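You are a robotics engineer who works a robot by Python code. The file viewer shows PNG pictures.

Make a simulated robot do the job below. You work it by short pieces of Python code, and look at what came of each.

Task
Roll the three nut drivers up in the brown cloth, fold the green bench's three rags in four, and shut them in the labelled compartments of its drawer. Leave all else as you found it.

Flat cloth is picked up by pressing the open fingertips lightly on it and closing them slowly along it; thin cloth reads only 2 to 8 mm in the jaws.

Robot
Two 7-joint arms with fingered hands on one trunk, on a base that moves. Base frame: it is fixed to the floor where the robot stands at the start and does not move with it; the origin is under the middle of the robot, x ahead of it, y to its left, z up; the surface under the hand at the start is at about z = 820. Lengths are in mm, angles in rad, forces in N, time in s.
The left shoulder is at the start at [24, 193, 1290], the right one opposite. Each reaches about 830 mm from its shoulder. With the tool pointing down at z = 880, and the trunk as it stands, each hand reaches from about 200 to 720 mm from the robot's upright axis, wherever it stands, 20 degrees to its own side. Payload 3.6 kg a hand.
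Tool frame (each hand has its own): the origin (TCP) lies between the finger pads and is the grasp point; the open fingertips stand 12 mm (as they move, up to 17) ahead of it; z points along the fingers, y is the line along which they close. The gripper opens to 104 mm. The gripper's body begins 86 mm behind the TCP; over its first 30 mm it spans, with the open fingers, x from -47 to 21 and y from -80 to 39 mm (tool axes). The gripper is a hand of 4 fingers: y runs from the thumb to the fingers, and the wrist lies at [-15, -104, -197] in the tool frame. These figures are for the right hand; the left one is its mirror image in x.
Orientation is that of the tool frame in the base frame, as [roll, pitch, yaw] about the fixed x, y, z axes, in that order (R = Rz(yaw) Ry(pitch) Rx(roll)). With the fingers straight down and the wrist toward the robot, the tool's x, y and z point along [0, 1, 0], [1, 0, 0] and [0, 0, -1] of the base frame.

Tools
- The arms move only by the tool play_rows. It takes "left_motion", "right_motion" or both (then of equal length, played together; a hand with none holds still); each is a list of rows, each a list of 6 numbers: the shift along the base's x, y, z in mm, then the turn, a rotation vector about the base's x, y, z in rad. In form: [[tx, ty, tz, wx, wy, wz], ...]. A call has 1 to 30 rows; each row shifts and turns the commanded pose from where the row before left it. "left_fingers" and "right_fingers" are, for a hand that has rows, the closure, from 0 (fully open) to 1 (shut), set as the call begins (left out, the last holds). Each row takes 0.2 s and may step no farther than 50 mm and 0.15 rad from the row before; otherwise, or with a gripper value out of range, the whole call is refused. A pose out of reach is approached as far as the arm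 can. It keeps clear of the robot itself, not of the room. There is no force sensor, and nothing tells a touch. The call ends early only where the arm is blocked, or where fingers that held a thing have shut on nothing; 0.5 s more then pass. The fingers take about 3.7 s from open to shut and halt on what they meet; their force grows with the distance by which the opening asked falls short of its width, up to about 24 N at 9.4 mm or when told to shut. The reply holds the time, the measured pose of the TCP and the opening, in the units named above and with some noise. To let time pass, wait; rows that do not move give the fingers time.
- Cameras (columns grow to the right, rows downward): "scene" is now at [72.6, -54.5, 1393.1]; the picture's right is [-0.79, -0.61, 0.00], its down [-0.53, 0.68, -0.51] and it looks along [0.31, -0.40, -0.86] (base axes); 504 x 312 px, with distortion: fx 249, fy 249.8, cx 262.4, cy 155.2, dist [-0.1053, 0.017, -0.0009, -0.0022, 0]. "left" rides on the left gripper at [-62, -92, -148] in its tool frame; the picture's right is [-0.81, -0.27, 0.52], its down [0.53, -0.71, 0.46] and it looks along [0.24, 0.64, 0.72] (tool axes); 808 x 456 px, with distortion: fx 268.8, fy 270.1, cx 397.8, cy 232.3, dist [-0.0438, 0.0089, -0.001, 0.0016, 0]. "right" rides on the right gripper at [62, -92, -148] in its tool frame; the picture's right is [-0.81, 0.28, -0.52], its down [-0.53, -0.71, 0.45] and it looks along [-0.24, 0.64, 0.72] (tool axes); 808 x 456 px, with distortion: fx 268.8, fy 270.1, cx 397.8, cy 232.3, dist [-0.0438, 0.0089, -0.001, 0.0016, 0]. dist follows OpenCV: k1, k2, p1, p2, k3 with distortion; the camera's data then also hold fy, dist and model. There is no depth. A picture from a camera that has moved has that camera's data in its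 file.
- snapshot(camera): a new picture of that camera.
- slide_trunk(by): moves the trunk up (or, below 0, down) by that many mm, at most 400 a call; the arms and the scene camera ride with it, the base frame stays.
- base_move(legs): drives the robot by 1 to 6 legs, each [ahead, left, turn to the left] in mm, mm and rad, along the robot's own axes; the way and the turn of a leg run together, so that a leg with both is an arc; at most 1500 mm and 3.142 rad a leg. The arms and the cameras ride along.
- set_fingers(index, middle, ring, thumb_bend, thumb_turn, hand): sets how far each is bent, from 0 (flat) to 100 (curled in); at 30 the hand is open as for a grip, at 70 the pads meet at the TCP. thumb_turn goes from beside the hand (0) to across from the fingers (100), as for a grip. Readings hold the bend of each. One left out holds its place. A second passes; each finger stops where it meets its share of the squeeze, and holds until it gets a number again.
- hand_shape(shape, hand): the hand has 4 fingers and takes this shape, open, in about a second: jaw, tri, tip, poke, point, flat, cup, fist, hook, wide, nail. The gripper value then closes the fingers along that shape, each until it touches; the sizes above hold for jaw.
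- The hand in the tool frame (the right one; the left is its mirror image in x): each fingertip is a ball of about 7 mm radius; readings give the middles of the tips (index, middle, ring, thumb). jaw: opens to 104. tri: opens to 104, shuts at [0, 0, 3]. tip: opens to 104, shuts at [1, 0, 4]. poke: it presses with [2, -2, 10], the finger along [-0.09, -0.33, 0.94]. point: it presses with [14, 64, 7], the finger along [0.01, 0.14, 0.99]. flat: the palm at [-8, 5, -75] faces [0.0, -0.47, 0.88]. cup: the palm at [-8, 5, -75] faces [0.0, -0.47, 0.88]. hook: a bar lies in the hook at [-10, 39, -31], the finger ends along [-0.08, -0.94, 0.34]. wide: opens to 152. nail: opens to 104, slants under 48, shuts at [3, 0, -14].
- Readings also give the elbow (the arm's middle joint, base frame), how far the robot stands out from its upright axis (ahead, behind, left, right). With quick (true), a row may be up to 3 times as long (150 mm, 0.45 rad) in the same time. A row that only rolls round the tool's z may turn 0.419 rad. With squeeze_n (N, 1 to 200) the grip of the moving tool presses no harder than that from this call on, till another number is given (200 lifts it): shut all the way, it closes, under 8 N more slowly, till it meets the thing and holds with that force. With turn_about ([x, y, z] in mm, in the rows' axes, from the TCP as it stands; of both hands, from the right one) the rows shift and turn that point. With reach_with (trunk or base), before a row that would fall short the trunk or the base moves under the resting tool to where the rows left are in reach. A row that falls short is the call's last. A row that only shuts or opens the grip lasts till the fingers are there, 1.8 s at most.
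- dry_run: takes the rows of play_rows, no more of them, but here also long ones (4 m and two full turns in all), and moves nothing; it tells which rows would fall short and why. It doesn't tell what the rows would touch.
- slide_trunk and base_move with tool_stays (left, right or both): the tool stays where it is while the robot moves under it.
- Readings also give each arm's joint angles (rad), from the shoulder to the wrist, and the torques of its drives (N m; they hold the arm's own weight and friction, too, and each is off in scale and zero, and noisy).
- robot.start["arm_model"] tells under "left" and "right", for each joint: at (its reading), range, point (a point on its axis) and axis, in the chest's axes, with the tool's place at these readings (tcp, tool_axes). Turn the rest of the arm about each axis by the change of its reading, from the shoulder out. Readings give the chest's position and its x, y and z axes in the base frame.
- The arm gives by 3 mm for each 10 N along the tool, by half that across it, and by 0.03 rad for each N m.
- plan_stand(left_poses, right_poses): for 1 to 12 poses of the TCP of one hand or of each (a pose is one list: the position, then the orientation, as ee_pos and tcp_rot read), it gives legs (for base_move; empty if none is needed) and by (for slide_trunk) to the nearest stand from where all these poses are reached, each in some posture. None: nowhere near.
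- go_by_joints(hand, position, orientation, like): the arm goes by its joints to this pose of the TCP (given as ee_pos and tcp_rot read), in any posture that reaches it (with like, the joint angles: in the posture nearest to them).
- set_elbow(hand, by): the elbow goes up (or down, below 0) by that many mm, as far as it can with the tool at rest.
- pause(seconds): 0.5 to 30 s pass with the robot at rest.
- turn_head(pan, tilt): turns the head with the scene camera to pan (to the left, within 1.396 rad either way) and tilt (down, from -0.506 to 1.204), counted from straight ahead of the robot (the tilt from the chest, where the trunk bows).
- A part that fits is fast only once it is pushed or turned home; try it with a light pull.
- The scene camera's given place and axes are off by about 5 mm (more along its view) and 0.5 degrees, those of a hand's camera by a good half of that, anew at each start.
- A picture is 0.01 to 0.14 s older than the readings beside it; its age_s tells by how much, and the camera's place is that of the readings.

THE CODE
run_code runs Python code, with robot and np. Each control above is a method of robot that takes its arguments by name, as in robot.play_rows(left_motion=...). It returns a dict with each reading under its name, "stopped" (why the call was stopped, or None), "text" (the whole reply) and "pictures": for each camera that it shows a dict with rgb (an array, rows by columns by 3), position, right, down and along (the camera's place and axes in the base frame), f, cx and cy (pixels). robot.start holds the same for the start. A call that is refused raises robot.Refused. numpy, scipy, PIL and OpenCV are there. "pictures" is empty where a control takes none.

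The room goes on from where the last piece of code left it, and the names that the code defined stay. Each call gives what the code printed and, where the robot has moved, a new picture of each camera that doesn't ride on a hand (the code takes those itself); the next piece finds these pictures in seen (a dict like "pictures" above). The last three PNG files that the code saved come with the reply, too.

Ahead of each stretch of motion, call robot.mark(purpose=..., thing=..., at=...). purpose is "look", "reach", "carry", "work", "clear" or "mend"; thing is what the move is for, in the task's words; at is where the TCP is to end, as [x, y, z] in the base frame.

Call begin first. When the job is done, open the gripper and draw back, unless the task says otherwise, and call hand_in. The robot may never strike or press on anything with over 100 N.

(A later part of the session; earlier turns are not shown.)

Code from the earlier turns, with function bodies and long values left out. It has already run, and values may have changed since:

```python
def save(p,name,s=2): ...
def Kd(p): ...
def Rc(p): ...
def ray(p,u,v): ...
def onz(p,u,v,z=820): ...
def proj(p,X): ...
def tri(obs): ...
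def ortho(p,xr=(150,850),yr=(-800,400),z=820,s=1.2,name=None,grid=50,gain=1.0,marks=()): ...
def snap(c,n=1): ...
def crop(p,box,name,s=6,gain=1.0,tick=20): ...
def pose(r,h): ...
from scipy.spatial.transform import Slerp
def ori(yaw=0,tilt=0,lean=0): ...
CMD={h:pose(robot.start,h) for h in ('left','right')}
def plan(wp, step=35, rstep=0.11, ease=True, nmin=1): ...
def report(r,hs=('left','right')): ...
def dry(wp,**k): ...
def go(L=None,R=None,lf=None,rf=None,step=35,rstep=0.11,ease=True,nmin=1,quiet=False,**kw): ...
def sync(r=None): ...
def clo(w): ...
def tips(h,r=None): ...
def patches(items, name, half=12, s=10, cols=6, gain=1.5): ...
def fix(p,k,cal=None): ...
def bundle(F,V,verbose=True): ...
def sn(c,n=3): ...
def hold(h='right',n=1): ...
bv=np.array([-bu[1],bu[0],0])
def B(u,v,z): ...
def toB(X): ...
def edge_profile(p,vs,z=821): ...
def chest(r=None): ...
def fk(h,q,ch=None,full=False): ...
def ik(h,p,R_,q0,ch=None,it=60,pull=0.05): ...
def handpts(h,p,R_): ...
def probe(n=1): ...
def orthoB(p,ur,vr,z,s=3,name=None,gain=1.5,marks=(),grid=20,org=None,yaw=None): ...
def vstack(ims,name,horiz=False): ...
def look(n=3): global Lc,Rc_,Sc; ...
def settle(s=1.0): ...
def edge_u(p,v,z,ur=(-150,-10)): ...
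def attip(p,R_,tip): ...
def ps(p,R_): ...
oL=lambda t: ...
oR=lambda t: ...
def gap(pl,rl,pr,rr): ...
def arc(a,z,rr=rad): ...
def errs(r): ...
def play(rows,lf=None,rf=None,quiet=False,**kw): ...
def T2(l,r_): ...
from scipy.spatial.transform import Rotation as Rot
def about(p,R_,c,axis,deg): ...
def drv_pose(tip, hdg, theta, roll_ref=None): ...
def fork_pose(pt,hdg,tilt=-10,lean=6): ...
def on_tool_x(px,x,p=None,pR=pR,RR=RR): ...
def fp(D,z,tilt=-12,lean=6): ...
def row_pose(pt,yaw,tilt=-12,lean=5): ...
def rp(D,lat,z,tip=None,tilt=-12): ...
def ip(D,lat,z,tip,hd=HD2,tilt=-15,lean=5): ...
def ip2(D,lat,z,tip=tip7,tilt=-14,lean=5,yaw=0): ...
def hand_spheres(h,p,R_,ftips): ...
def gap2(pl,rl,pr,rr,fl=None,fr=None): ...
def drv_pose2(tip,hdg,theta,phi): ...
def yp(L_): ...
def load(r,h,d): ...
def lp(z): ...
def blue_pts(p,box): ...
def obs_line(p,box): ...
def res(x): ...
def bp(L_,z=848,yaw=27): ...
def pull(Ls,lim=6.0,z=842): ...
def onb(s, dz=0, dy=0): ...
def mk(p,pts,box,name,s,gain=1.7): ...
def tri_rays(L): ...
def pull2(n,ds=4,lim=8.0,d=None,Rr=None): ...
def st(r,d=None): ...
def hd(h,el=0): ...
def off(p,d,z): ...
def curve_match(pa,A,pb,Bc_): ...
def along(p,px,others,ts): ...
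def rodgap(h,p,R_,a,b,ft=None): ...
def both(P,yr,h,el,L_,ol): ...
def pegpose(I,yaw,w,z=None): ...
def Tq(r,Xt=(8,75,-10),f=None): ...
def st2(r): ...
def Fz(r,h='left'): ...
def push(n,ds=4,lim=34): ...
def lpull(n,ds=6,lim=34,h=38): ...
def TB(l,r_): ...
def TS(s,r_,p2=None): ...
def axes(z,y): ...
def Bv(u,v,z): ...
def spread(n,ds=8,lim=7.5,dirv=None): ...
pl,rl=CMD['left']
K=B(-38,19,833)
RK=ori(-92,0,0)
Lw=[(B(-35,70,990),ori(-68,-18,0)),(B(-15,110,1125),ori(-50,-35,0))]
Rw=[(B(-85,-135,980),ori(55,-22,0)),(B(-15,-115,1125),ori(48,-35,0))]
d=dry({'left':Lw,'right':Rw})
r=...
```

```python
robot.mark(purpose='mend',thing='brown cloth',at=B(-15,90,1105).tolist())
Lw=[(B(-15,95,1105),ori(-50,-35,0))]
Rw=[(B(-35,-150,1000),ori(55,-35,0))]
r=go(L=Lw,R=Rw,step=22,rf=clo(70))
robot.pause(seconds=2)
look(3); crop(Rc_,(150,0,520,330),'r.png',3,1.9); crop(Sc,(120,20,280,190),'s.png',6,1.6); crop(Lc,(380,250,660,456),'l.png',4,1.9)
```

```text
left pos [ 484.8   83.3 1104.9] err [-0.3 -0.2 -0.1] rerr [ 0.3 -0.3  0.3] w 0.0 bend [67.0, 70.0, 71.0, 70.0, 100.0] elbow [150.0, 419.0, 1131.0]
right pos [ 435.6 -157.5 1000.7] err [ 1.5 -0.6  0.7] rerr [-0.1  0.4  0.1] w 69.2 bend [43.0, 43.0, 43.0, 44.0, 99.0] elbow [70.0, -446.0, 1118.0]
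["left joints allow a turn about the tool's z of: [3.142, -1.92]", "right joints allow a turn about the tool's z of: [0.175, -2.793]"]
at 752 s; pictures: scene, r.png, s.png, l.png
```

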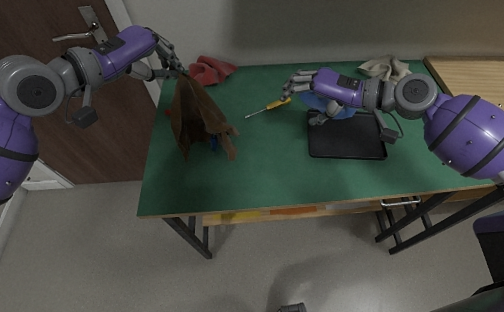

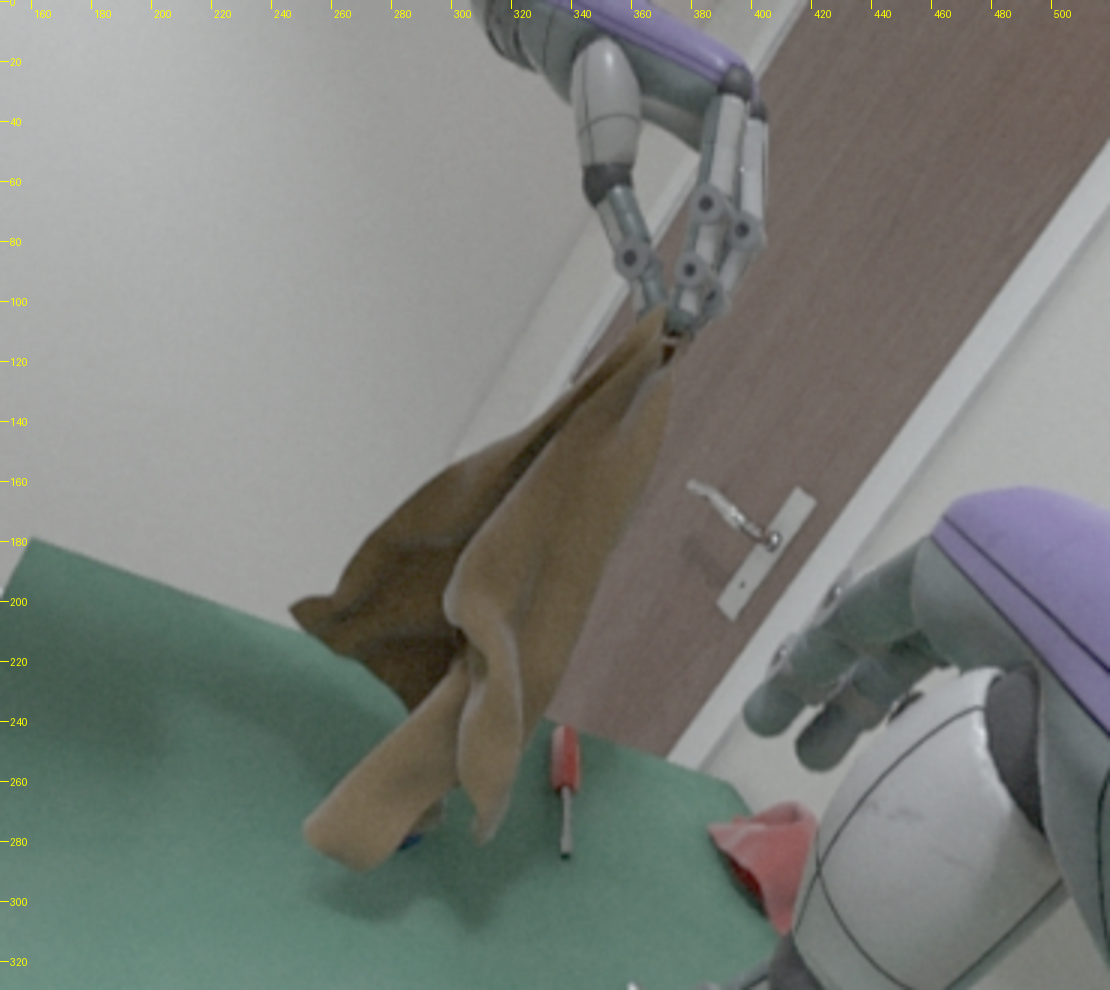

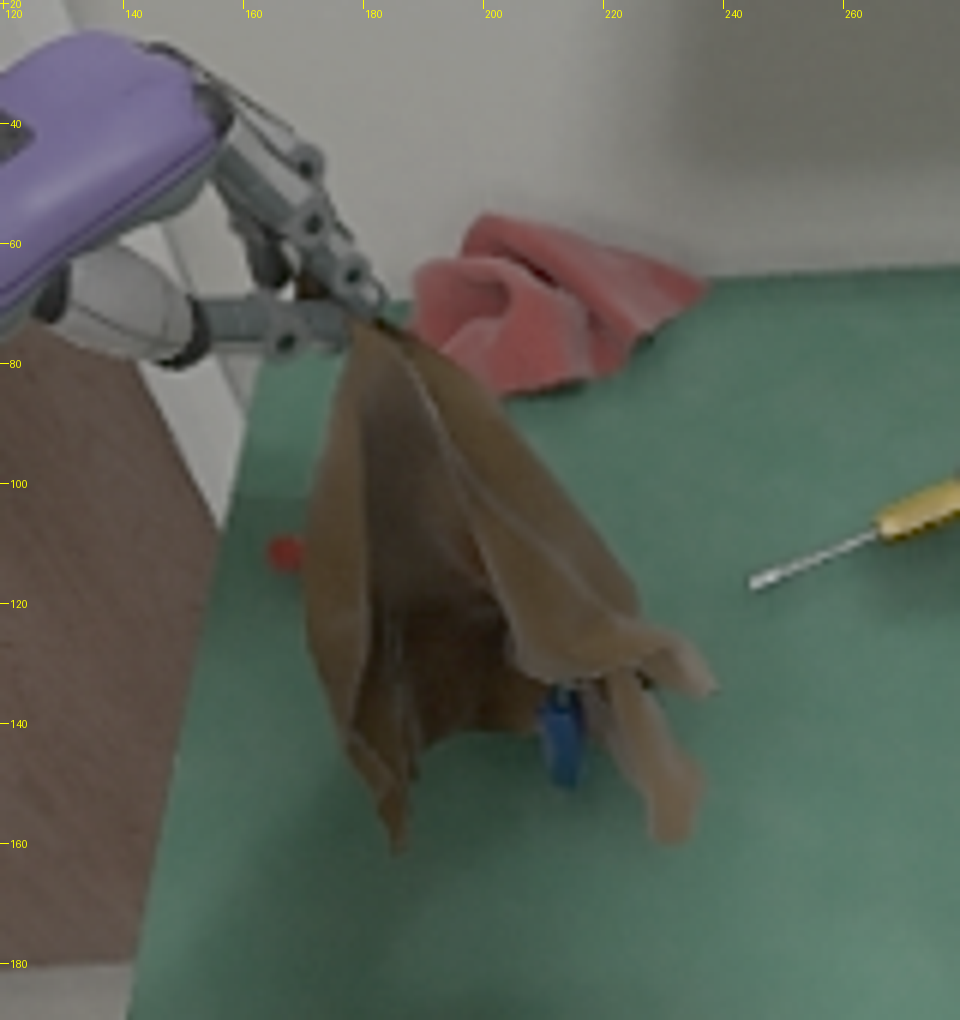

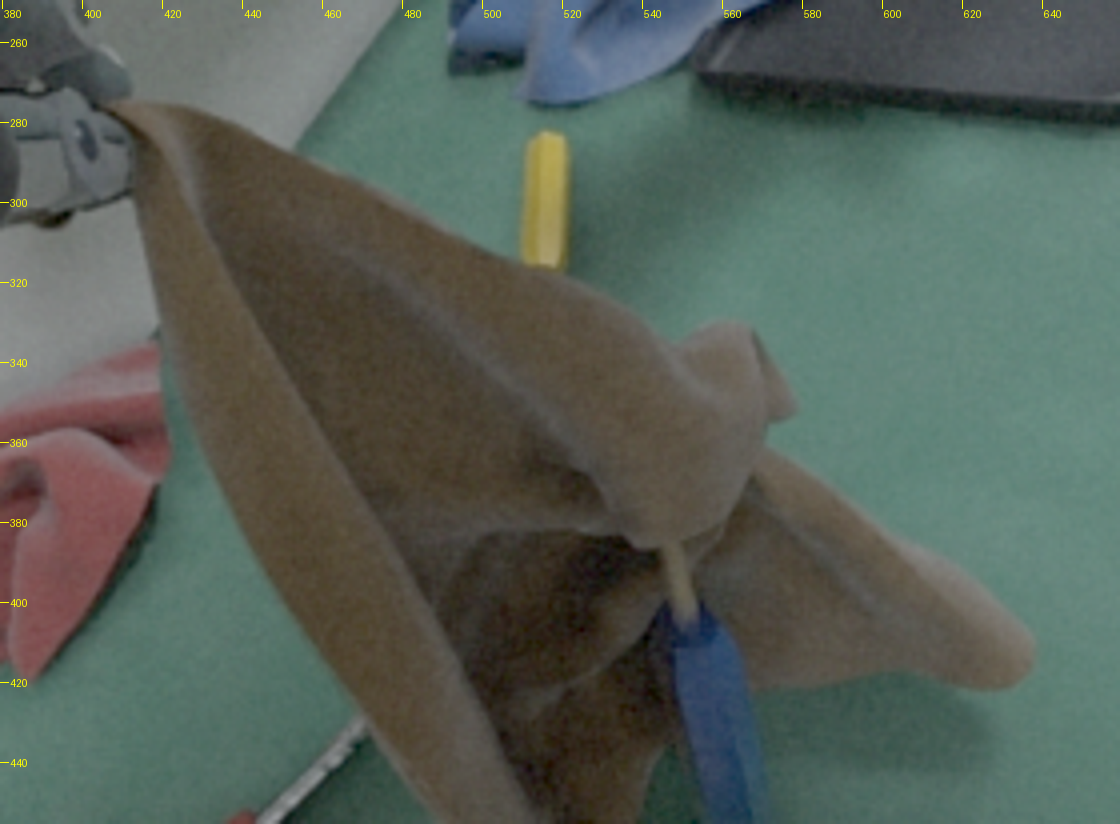

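```python
def T3(s=None,l=None,r_=None):
    o=[(p,q[0],q[1]) for p,q in ((Sc,s),(Lc,l),(Rc_,r_)) if q is not None]
    X,e=tri(o); return toB(X).round(),np.round(e,1),round(np.linalg.norm(X-CMD['left'][0]))
print('K1',T3((186,161),None,(246,202)))
print('near lobe',T3((231,159),(636,417),(252,278)), T3((236,151),None,(270,289)))
print('far lobe',T3((238,134),(578,352),(311,281)))
print('stitch',T3(None,(545,385),(303,212)),T3((214,132),(546,385),None))
print('butt',T3((214,150),None,(286,282)))
look(6); crop(Rc_,(235,150,375,300),'r.png',7,2.0); crop(Lc,(480,310,650,456),'l.png',7,2.1); crop(Sc,(165,100,250,170),'s.png',12,1.8)
```

```text
K1 (array([-87., 115., 897.]), array([1.2, 1.2]), 221)
near lobe (array([-64.,  11., 855.]), array([2.6, 0.7, 2.4]), 268) (array([-41.,  -1., 854.]), array([3.7, 3.7]), 270)
far lobe (array([-14., -16., 892.]), array([7. , 5. , 3.8]), 240)
stitch (array([-34.,  51., 941.]), array([2.6, 2.6]), 171) (array([-25.,  45., 928.]), array([1.8, 1.8]), 184)
butt (array([  1.,  66., 814.]), array([2.3, 2.3]), 293)
at 752 s; pictures: r.png, l.png, s.png
```

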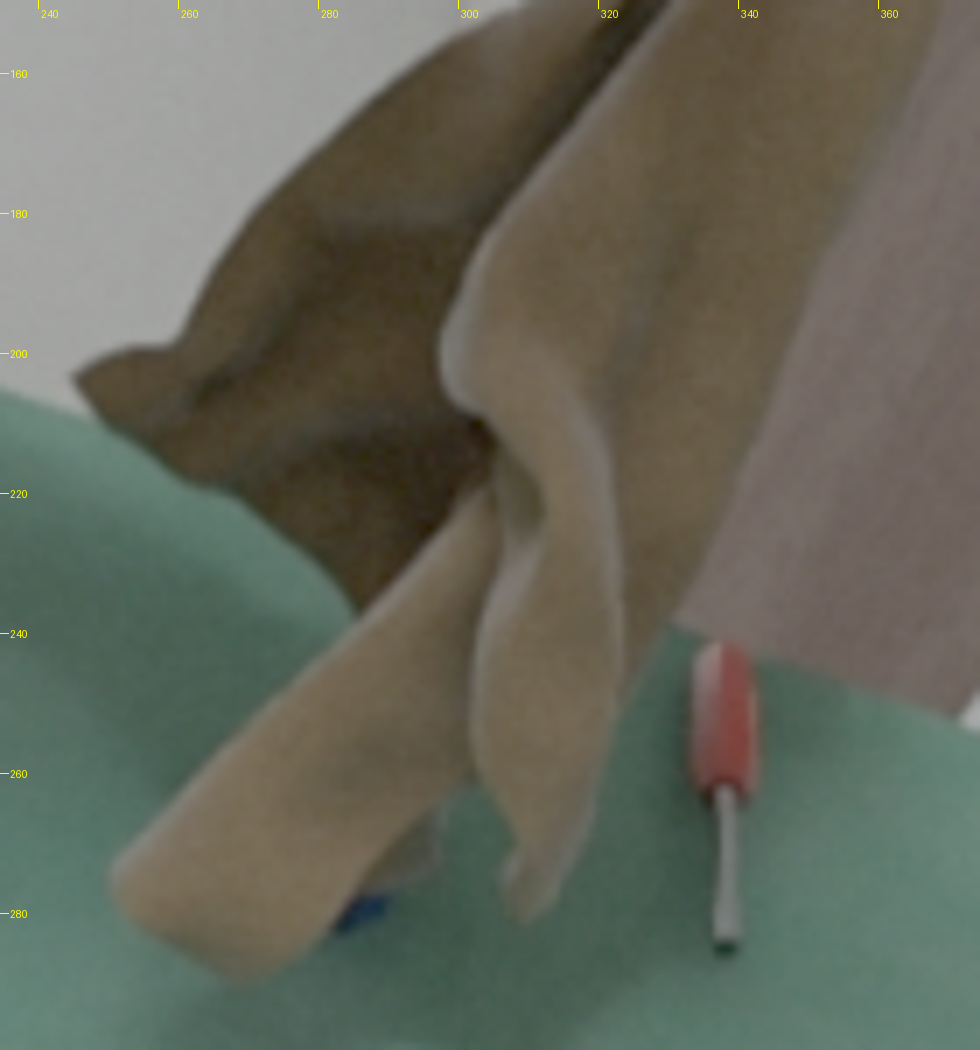

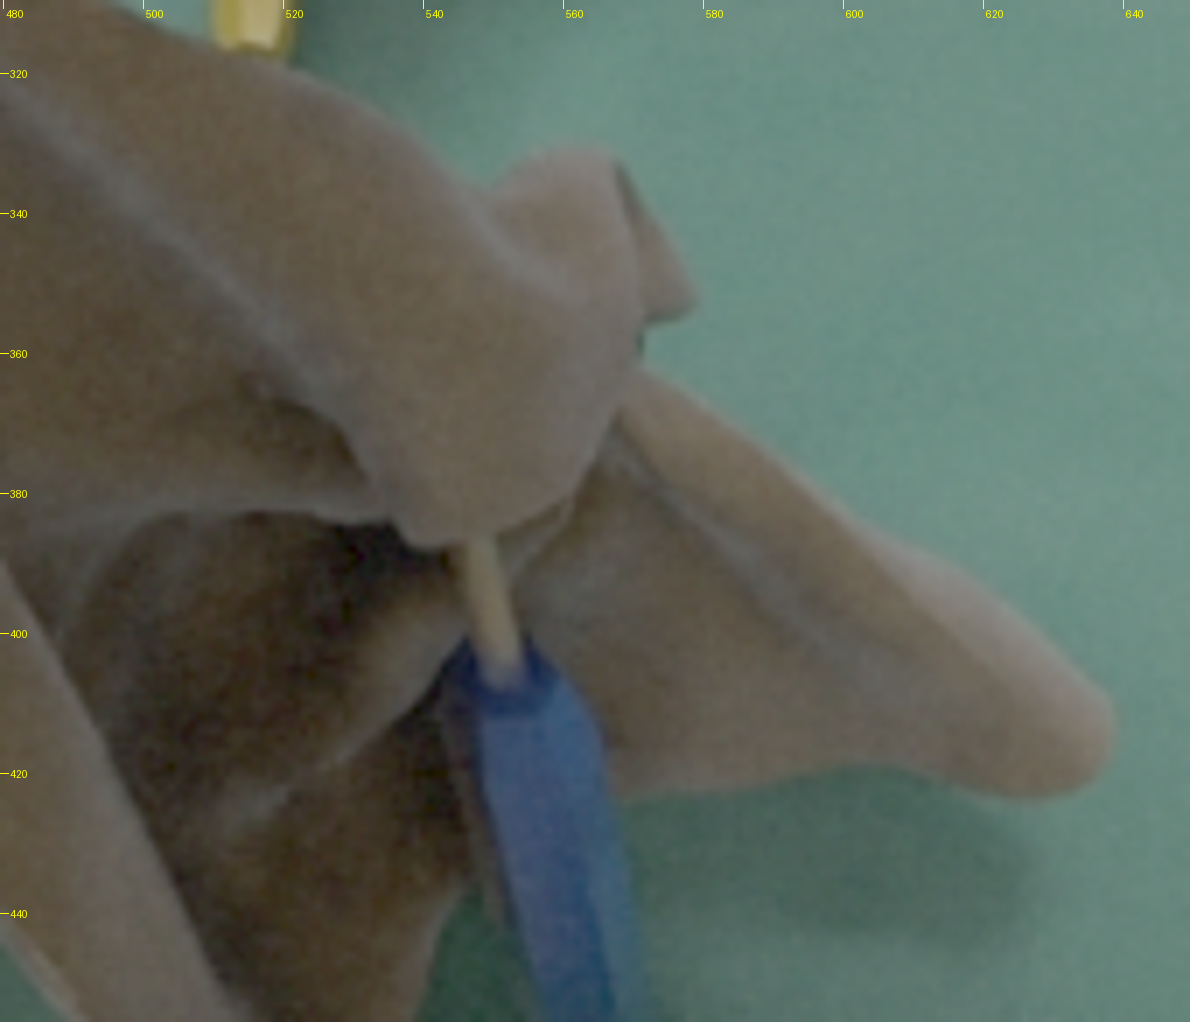

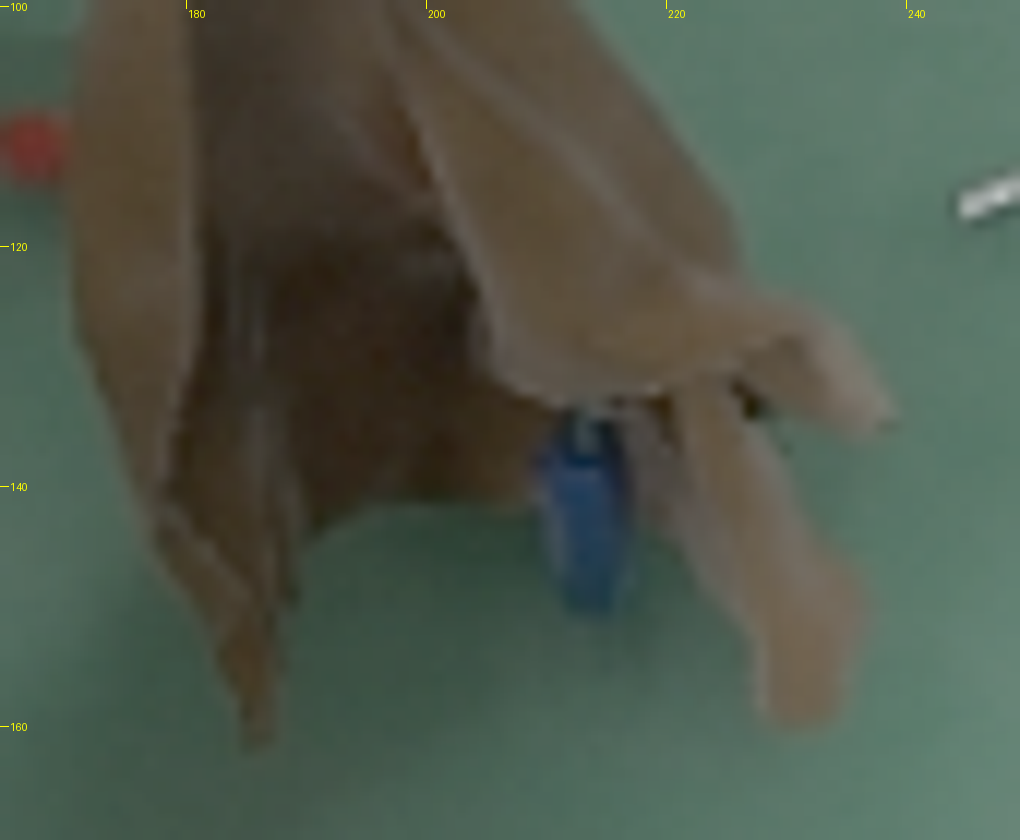

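```python
print(T3((228,148),(610,402),(272,266)), T3((223,135),(572,368),(302,222)))
G=B(-45,16,880); RG=axes(Bv(0.15,0.78,-0.6),Bv(0.97,-0.2,0))
pl,rl=CMD['left']; print(gap2(pl,rl,G,RG))
ap=-RG.apply([0,0,1])
Rw=[(G+60*ap,RG),(G,RG)]
dry({'right':Rw})
tp=[G+RG.apply(t) for t in ([6,34,4],[-11,34,4],[-28,34,0],[0,-34,2])]
print([toB(t).round() for t in tp])
mk(Rc_,[G]+tp,(235,150,375,330),'r.png',5); mk(Lc,[G]+tp,(480,310,700,456),'l.png',5); mk(Sc,[G]+tp,(165,100,260,180),'s.png',10)
```

```text
(array([-48.,  15., 877.]), array([6. , 2.8, 3.5]), 244) (array([-43.,  23., 937.]), array([2.2, 1.3, 2.1]), 185)
(np.float64(176.8), 0, 28)
dry 17 every row is in reach
right fingertips at the last pose, as now bent (base frame): [[489.0, 2.0, 882.0], [485.0, -8.0, 868.0], [481.0, -21.0, 857.0], [406.0, 24.0, 879.0]]
[array([-10.,  16., 882.]), array([-12.,   6., 869.]), array([-15.,  -7., 857.]), array([-78.,  24., 879.])]
at 752 s; pictures: scene, r.png, l.png, s.png
```

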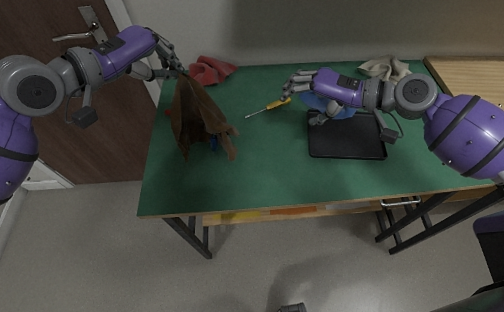

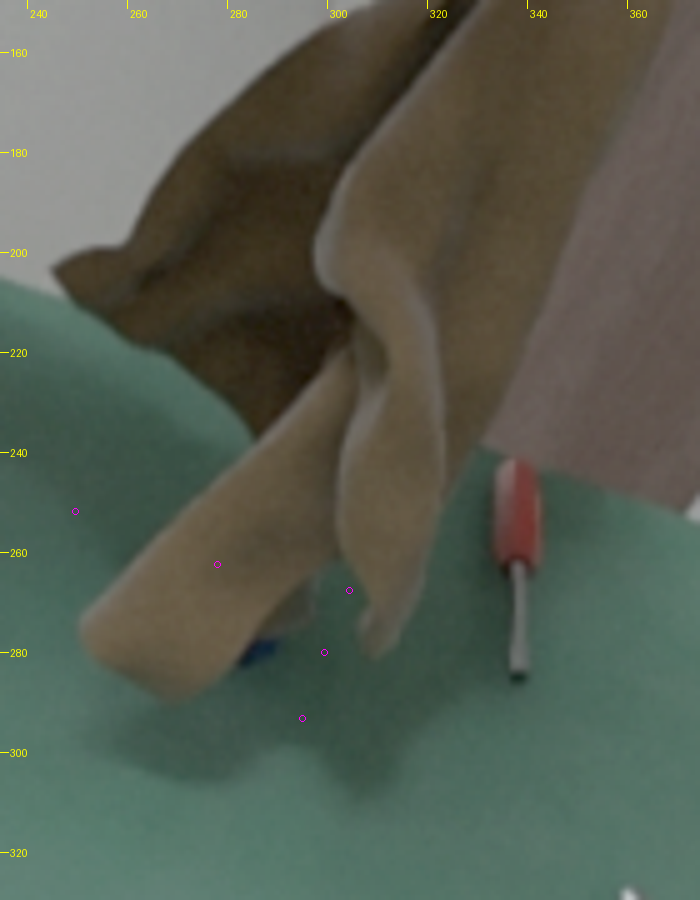

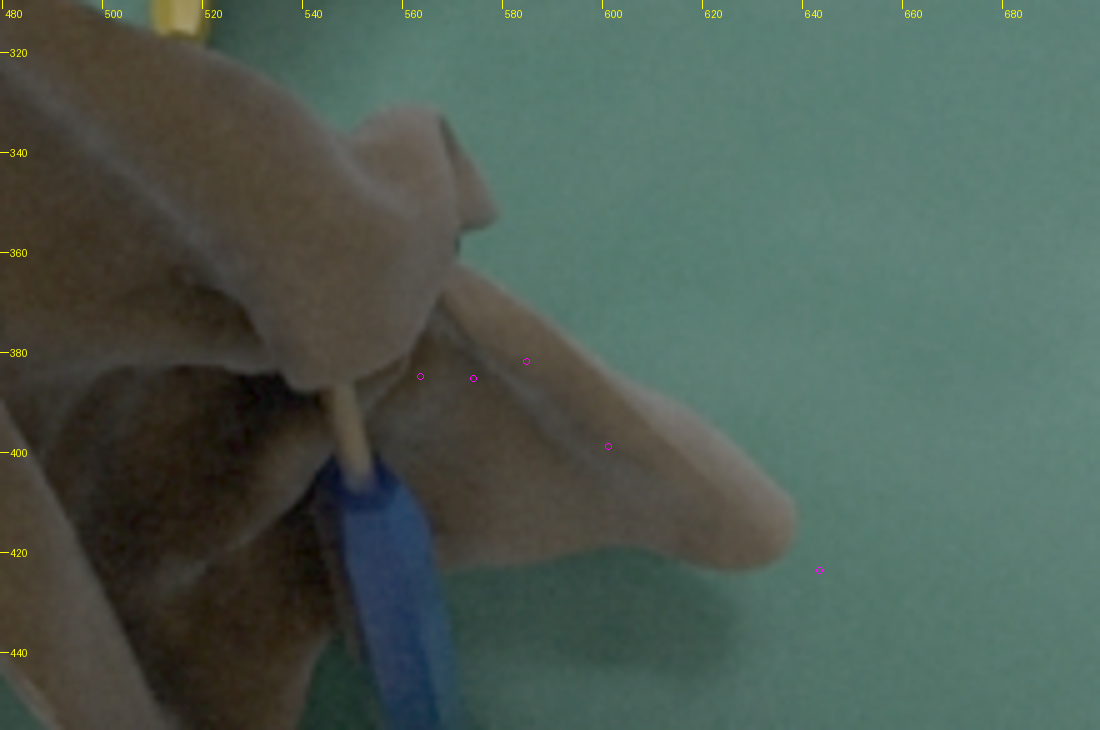

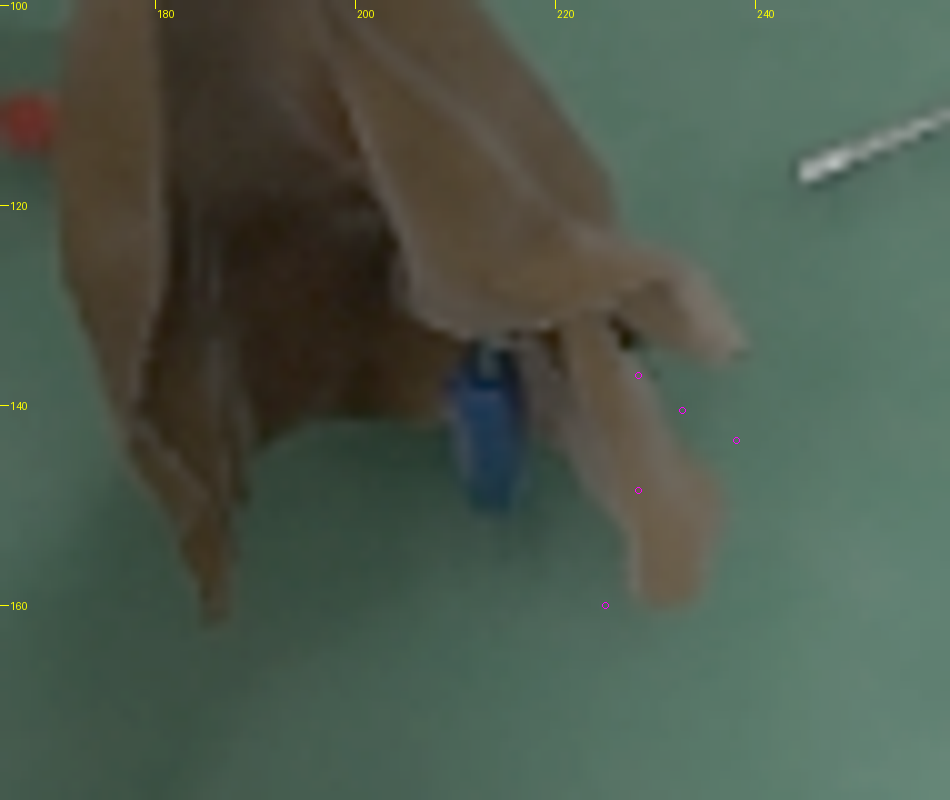

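```python
G=B(-45,16,877); RG=axes(Bv(0.62,0.45,-0.62),Bv(-0.35,0.9,0.25))
print(gap2(pl,rl,G,RG))
ap=-RG.apply([0,0,1])
Rw=[(B(-75,-70,950),Slerp([0,1],Rot.concatenate([CMD['right'][1],RG]))(0.7)),(G+50*ap,RG),(G,RG)]
d=dry({'right':Rw})
if 'every row' in d['text']:
    robot.mark(purpose='reach',thing='corner of the brown cloth',at=G.tolist())
    r=go(R=Rw[:2],rf=clo(54),step=32)
    tp=[G+RG.apply(t) for t in ([6,34,4],[-11,34,4],[-28,34,0],[0,-34,2])]
    look(3); mk(Rc_,[G]+tp,(280,180,520,400),'r.png',4); mk(Lc,[G]+tp,(480,310,760,456),'l.png',4)
```

```text
(np.float64(157.6), 33, 23)
dry 12 every row is in reach
right fingertips at the last pose, as now bent (base frame): [[434.0, 49.0, 881.0], [446.0, 49.0, 894.0], [455.0, 47.0, 908.0], [459.0, -30.0, 863.0]]
right pos [412.3 -10.2 908.7] err [ 1.1 -0.5  0.2] rerr [-0.3  0.1 -0.1] w 54.6 bend [49.0, 49.0, 49.0, 48.0, 100.0] elbow [89.0, -360.0, 1040.0]
["right joints allow a turn about the tool's z of: [1.92, -4.014]"]
at 755 s; pictures: scene, r.png, l.png
```

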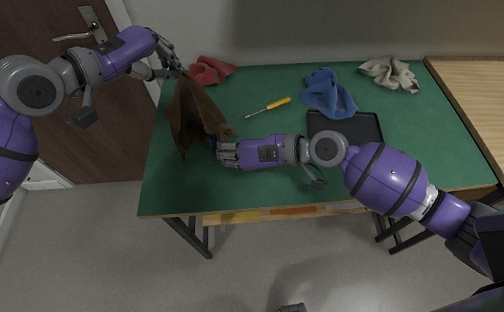

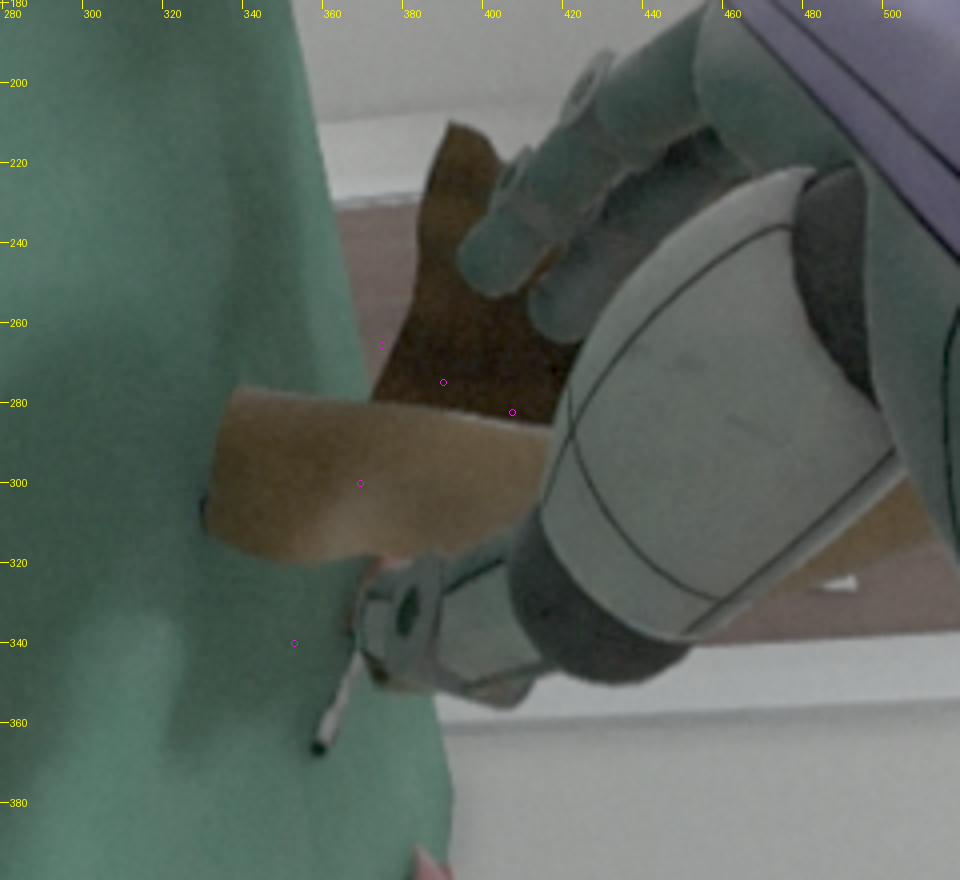

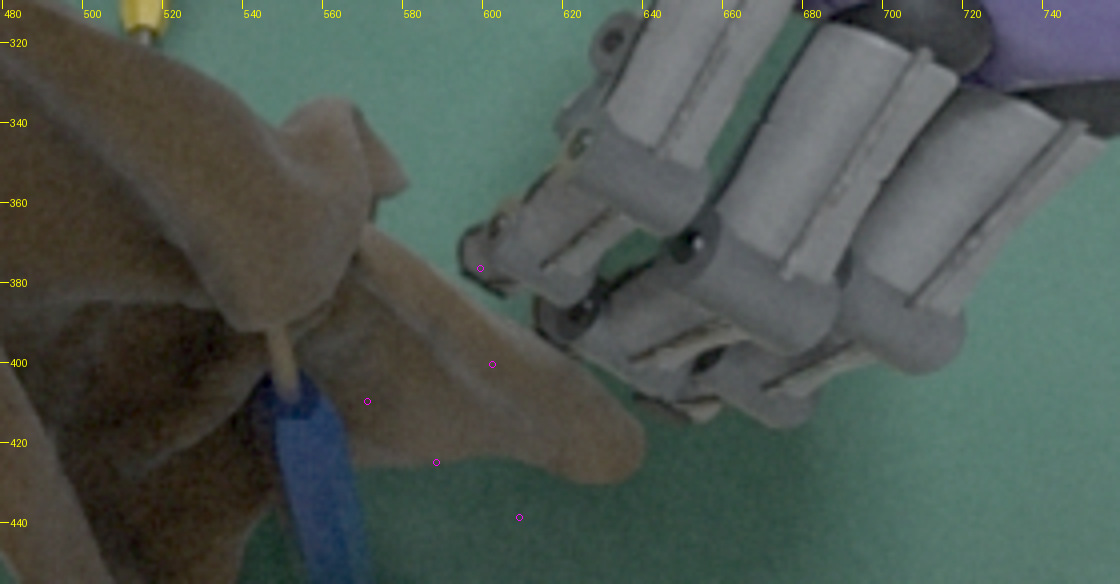

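```python
G2=G+RG.apply([0,0,7])
r=go(R=[(G2,RG)],step=18,quiet=True)
r=play(hold('right',1),rf=1.0,squeeze_n=200,quiet=True); r=play(hold('right',2),quiet=True); print(r['right_bend'],r['right_gripper_width'])
robot.mark(purpose='mend',thing='brown cloth caught on the blue driver',at=B(-55,-60,935).tolist())
RP=axes(Bv(0.35,0.75,-0.55),Bv(-0.45,0.65,0.6))
Lw=[(B(-10,125,1040),ori(-52,-32,0)),(B(-10,150,975),ori(-55,-30,0))]
Rw=[(B(-55,-15,915),Slerp([0,1],Rot.concatenate([RG,RP]))(0.5)),(B(-55,-50,955),RP)]
print(np.linalg.norm(CMD['left'][0]-CMD['right'][0]),[ (round(np.linalg.norm(a[0]-b[0])),gap2(a[0],a[1],b[0],b[1])) for a,b in zip(Lw,Rw)])
d=dry({'left':Lw,'right':Rw})
if 'every row' in d['text']:
    r=go(L=Lw,R=Rw,step=16,rstep=0.08)
    look(3); crop(Rc_,(240,100,560,400),'r.png',3,1.9); crop(Sc,(120,50,320,200),'s.png',6,1.6); crop(Lc,(360,60,720,420),'l.png',3,1.9)
```

```text
[70.0, 70.0, 72.0, 70.0, 100.0] 0.0
245.7902497449764 [(193, (np.float64(142.3), 0, 12)), (206, (np.float64(171.8), 0, 5))]
dry 5 every row is in reach
left fingertips at the last pose, as now bent (base frame): [[495.0, 127.0, 974.0], [508.0, 138.0, 972.0], [519.0, 153.0, 974.0], [492.0, 140.0, 970.0]]
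right fingertips at the last pose, as now bent (base frame): [[424.0, -51.0, 950.0], [436.0, -50.0, 960.0], [451.0, -58.0, 970.0], [433.0, -58.0, 949.0]]
left pos [496.3 137.4 975.3] err [-0.7 -0.1  0.3] rerr [ 0.3 -0.2  0.4] w 0.0 bend [67.0, 70.0, 71.0, 70.0, 100.0] elbow [130.0, 407.0, 1101.0]
right pos [428.5 -55.6 954.8] err [ 1.5 -0.4 -0.2] rerr [-0.3  0.3  0. ] w 0.0 bend [70.0, 70.0, 72.0, 70.0, 100.0] elbow [116.0, -351.0, 1046.0]
["left joints allow a turn about the tool's z of: [2.618, -0.175]", "right joints allow a turn about the tool's z of: [2.269, -4.363]"]
at 763 s; pictures: scene, r.png, s.png, l.png
```

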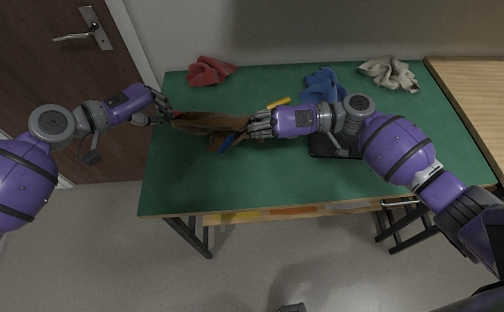

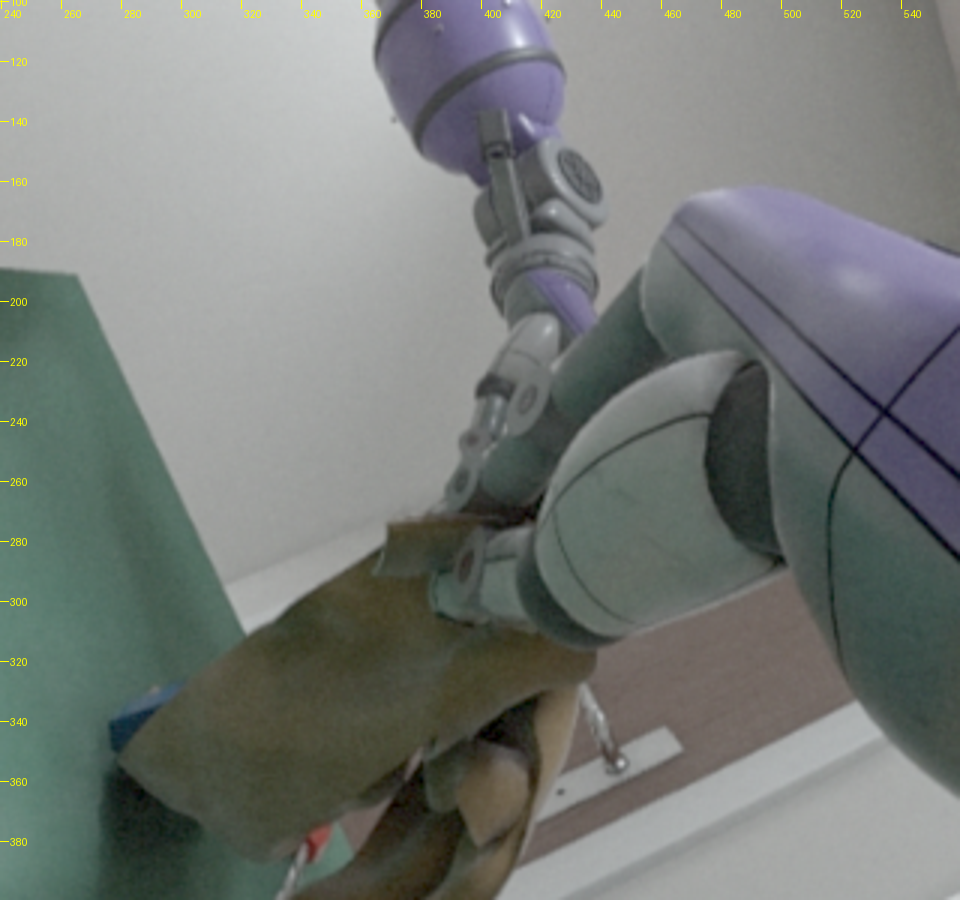

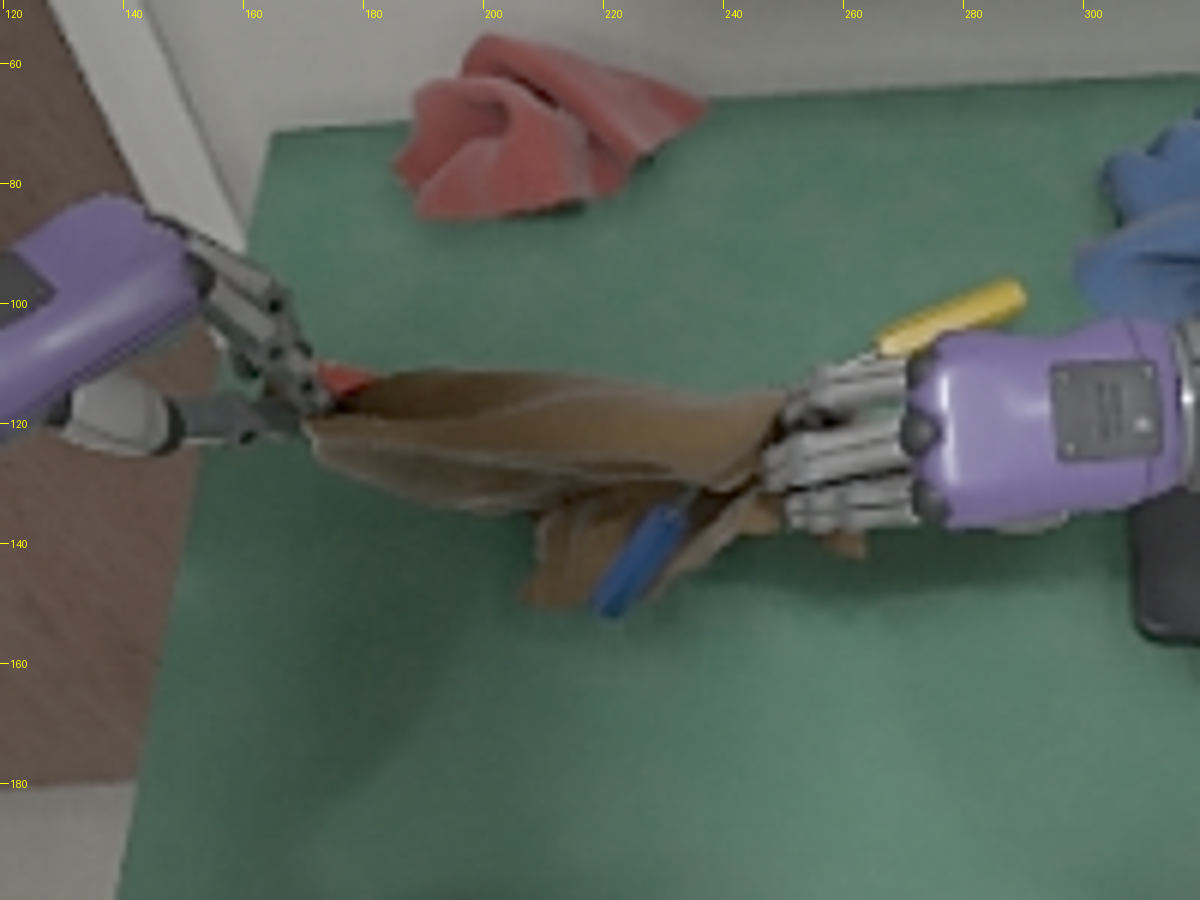

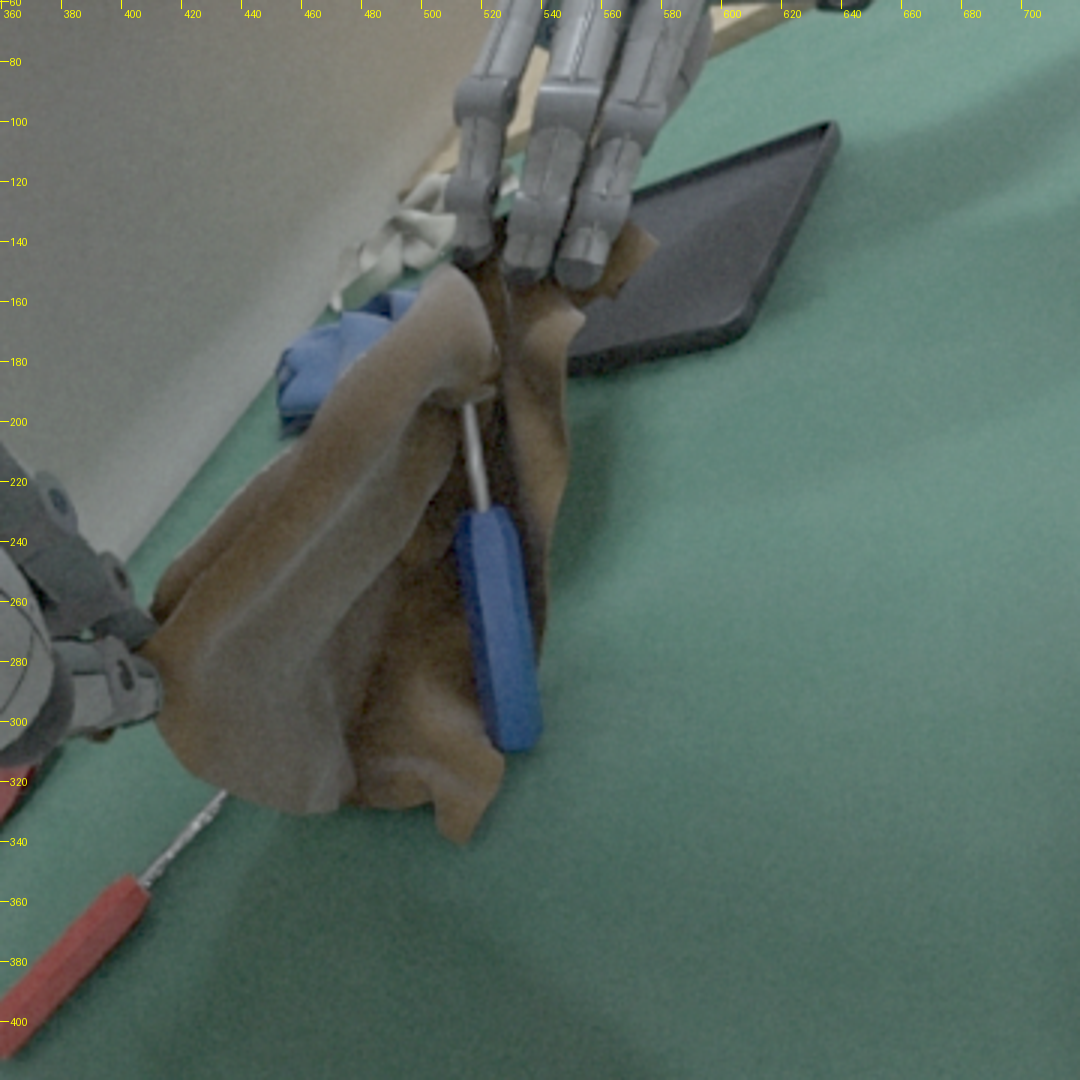

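```python
r=spread(6,14,4)
look(4); crop(Rc_,(240,100,560,400),'r.png',3,1.9); crop(Sc,(120,50,320,200),'s.png',6,1.6); crop(Lc,(380,60,660,360),'l.png',4,1.9)
```

```text
D 220.2 err -0.2 [67.0, 70.0, 71.0, 70.0] [70.0, 70.0, 72.0, 70.0] None
D 234.3 err -0.3 [67.0, 70.0, 71.0, 70.0] [70.0, 70.0, 72.0, 70.0] None
D 248.1 err -0.1 [67.0, 70.0, 71.0, 70.0] [70.0, 70.0, 72.0, 70.0] None
D 262.4 err -0.4 [67.0, 70.0, 71.0, 70.0] [70.0, 70.0, 72.0, 70.0] None
D 276.1 err -0.1 [67.0, 70.0, 71.0, 70.0] [70.0, 70.0, 72.0, 70.0] None
D 289.9 err 0.1 [67.0, 70.0, 71.0, 70.0] [70.0, 70.0, 72.0, 70.0] None
at 770 s; pictures: scene, r.png, s.png, l.png
```

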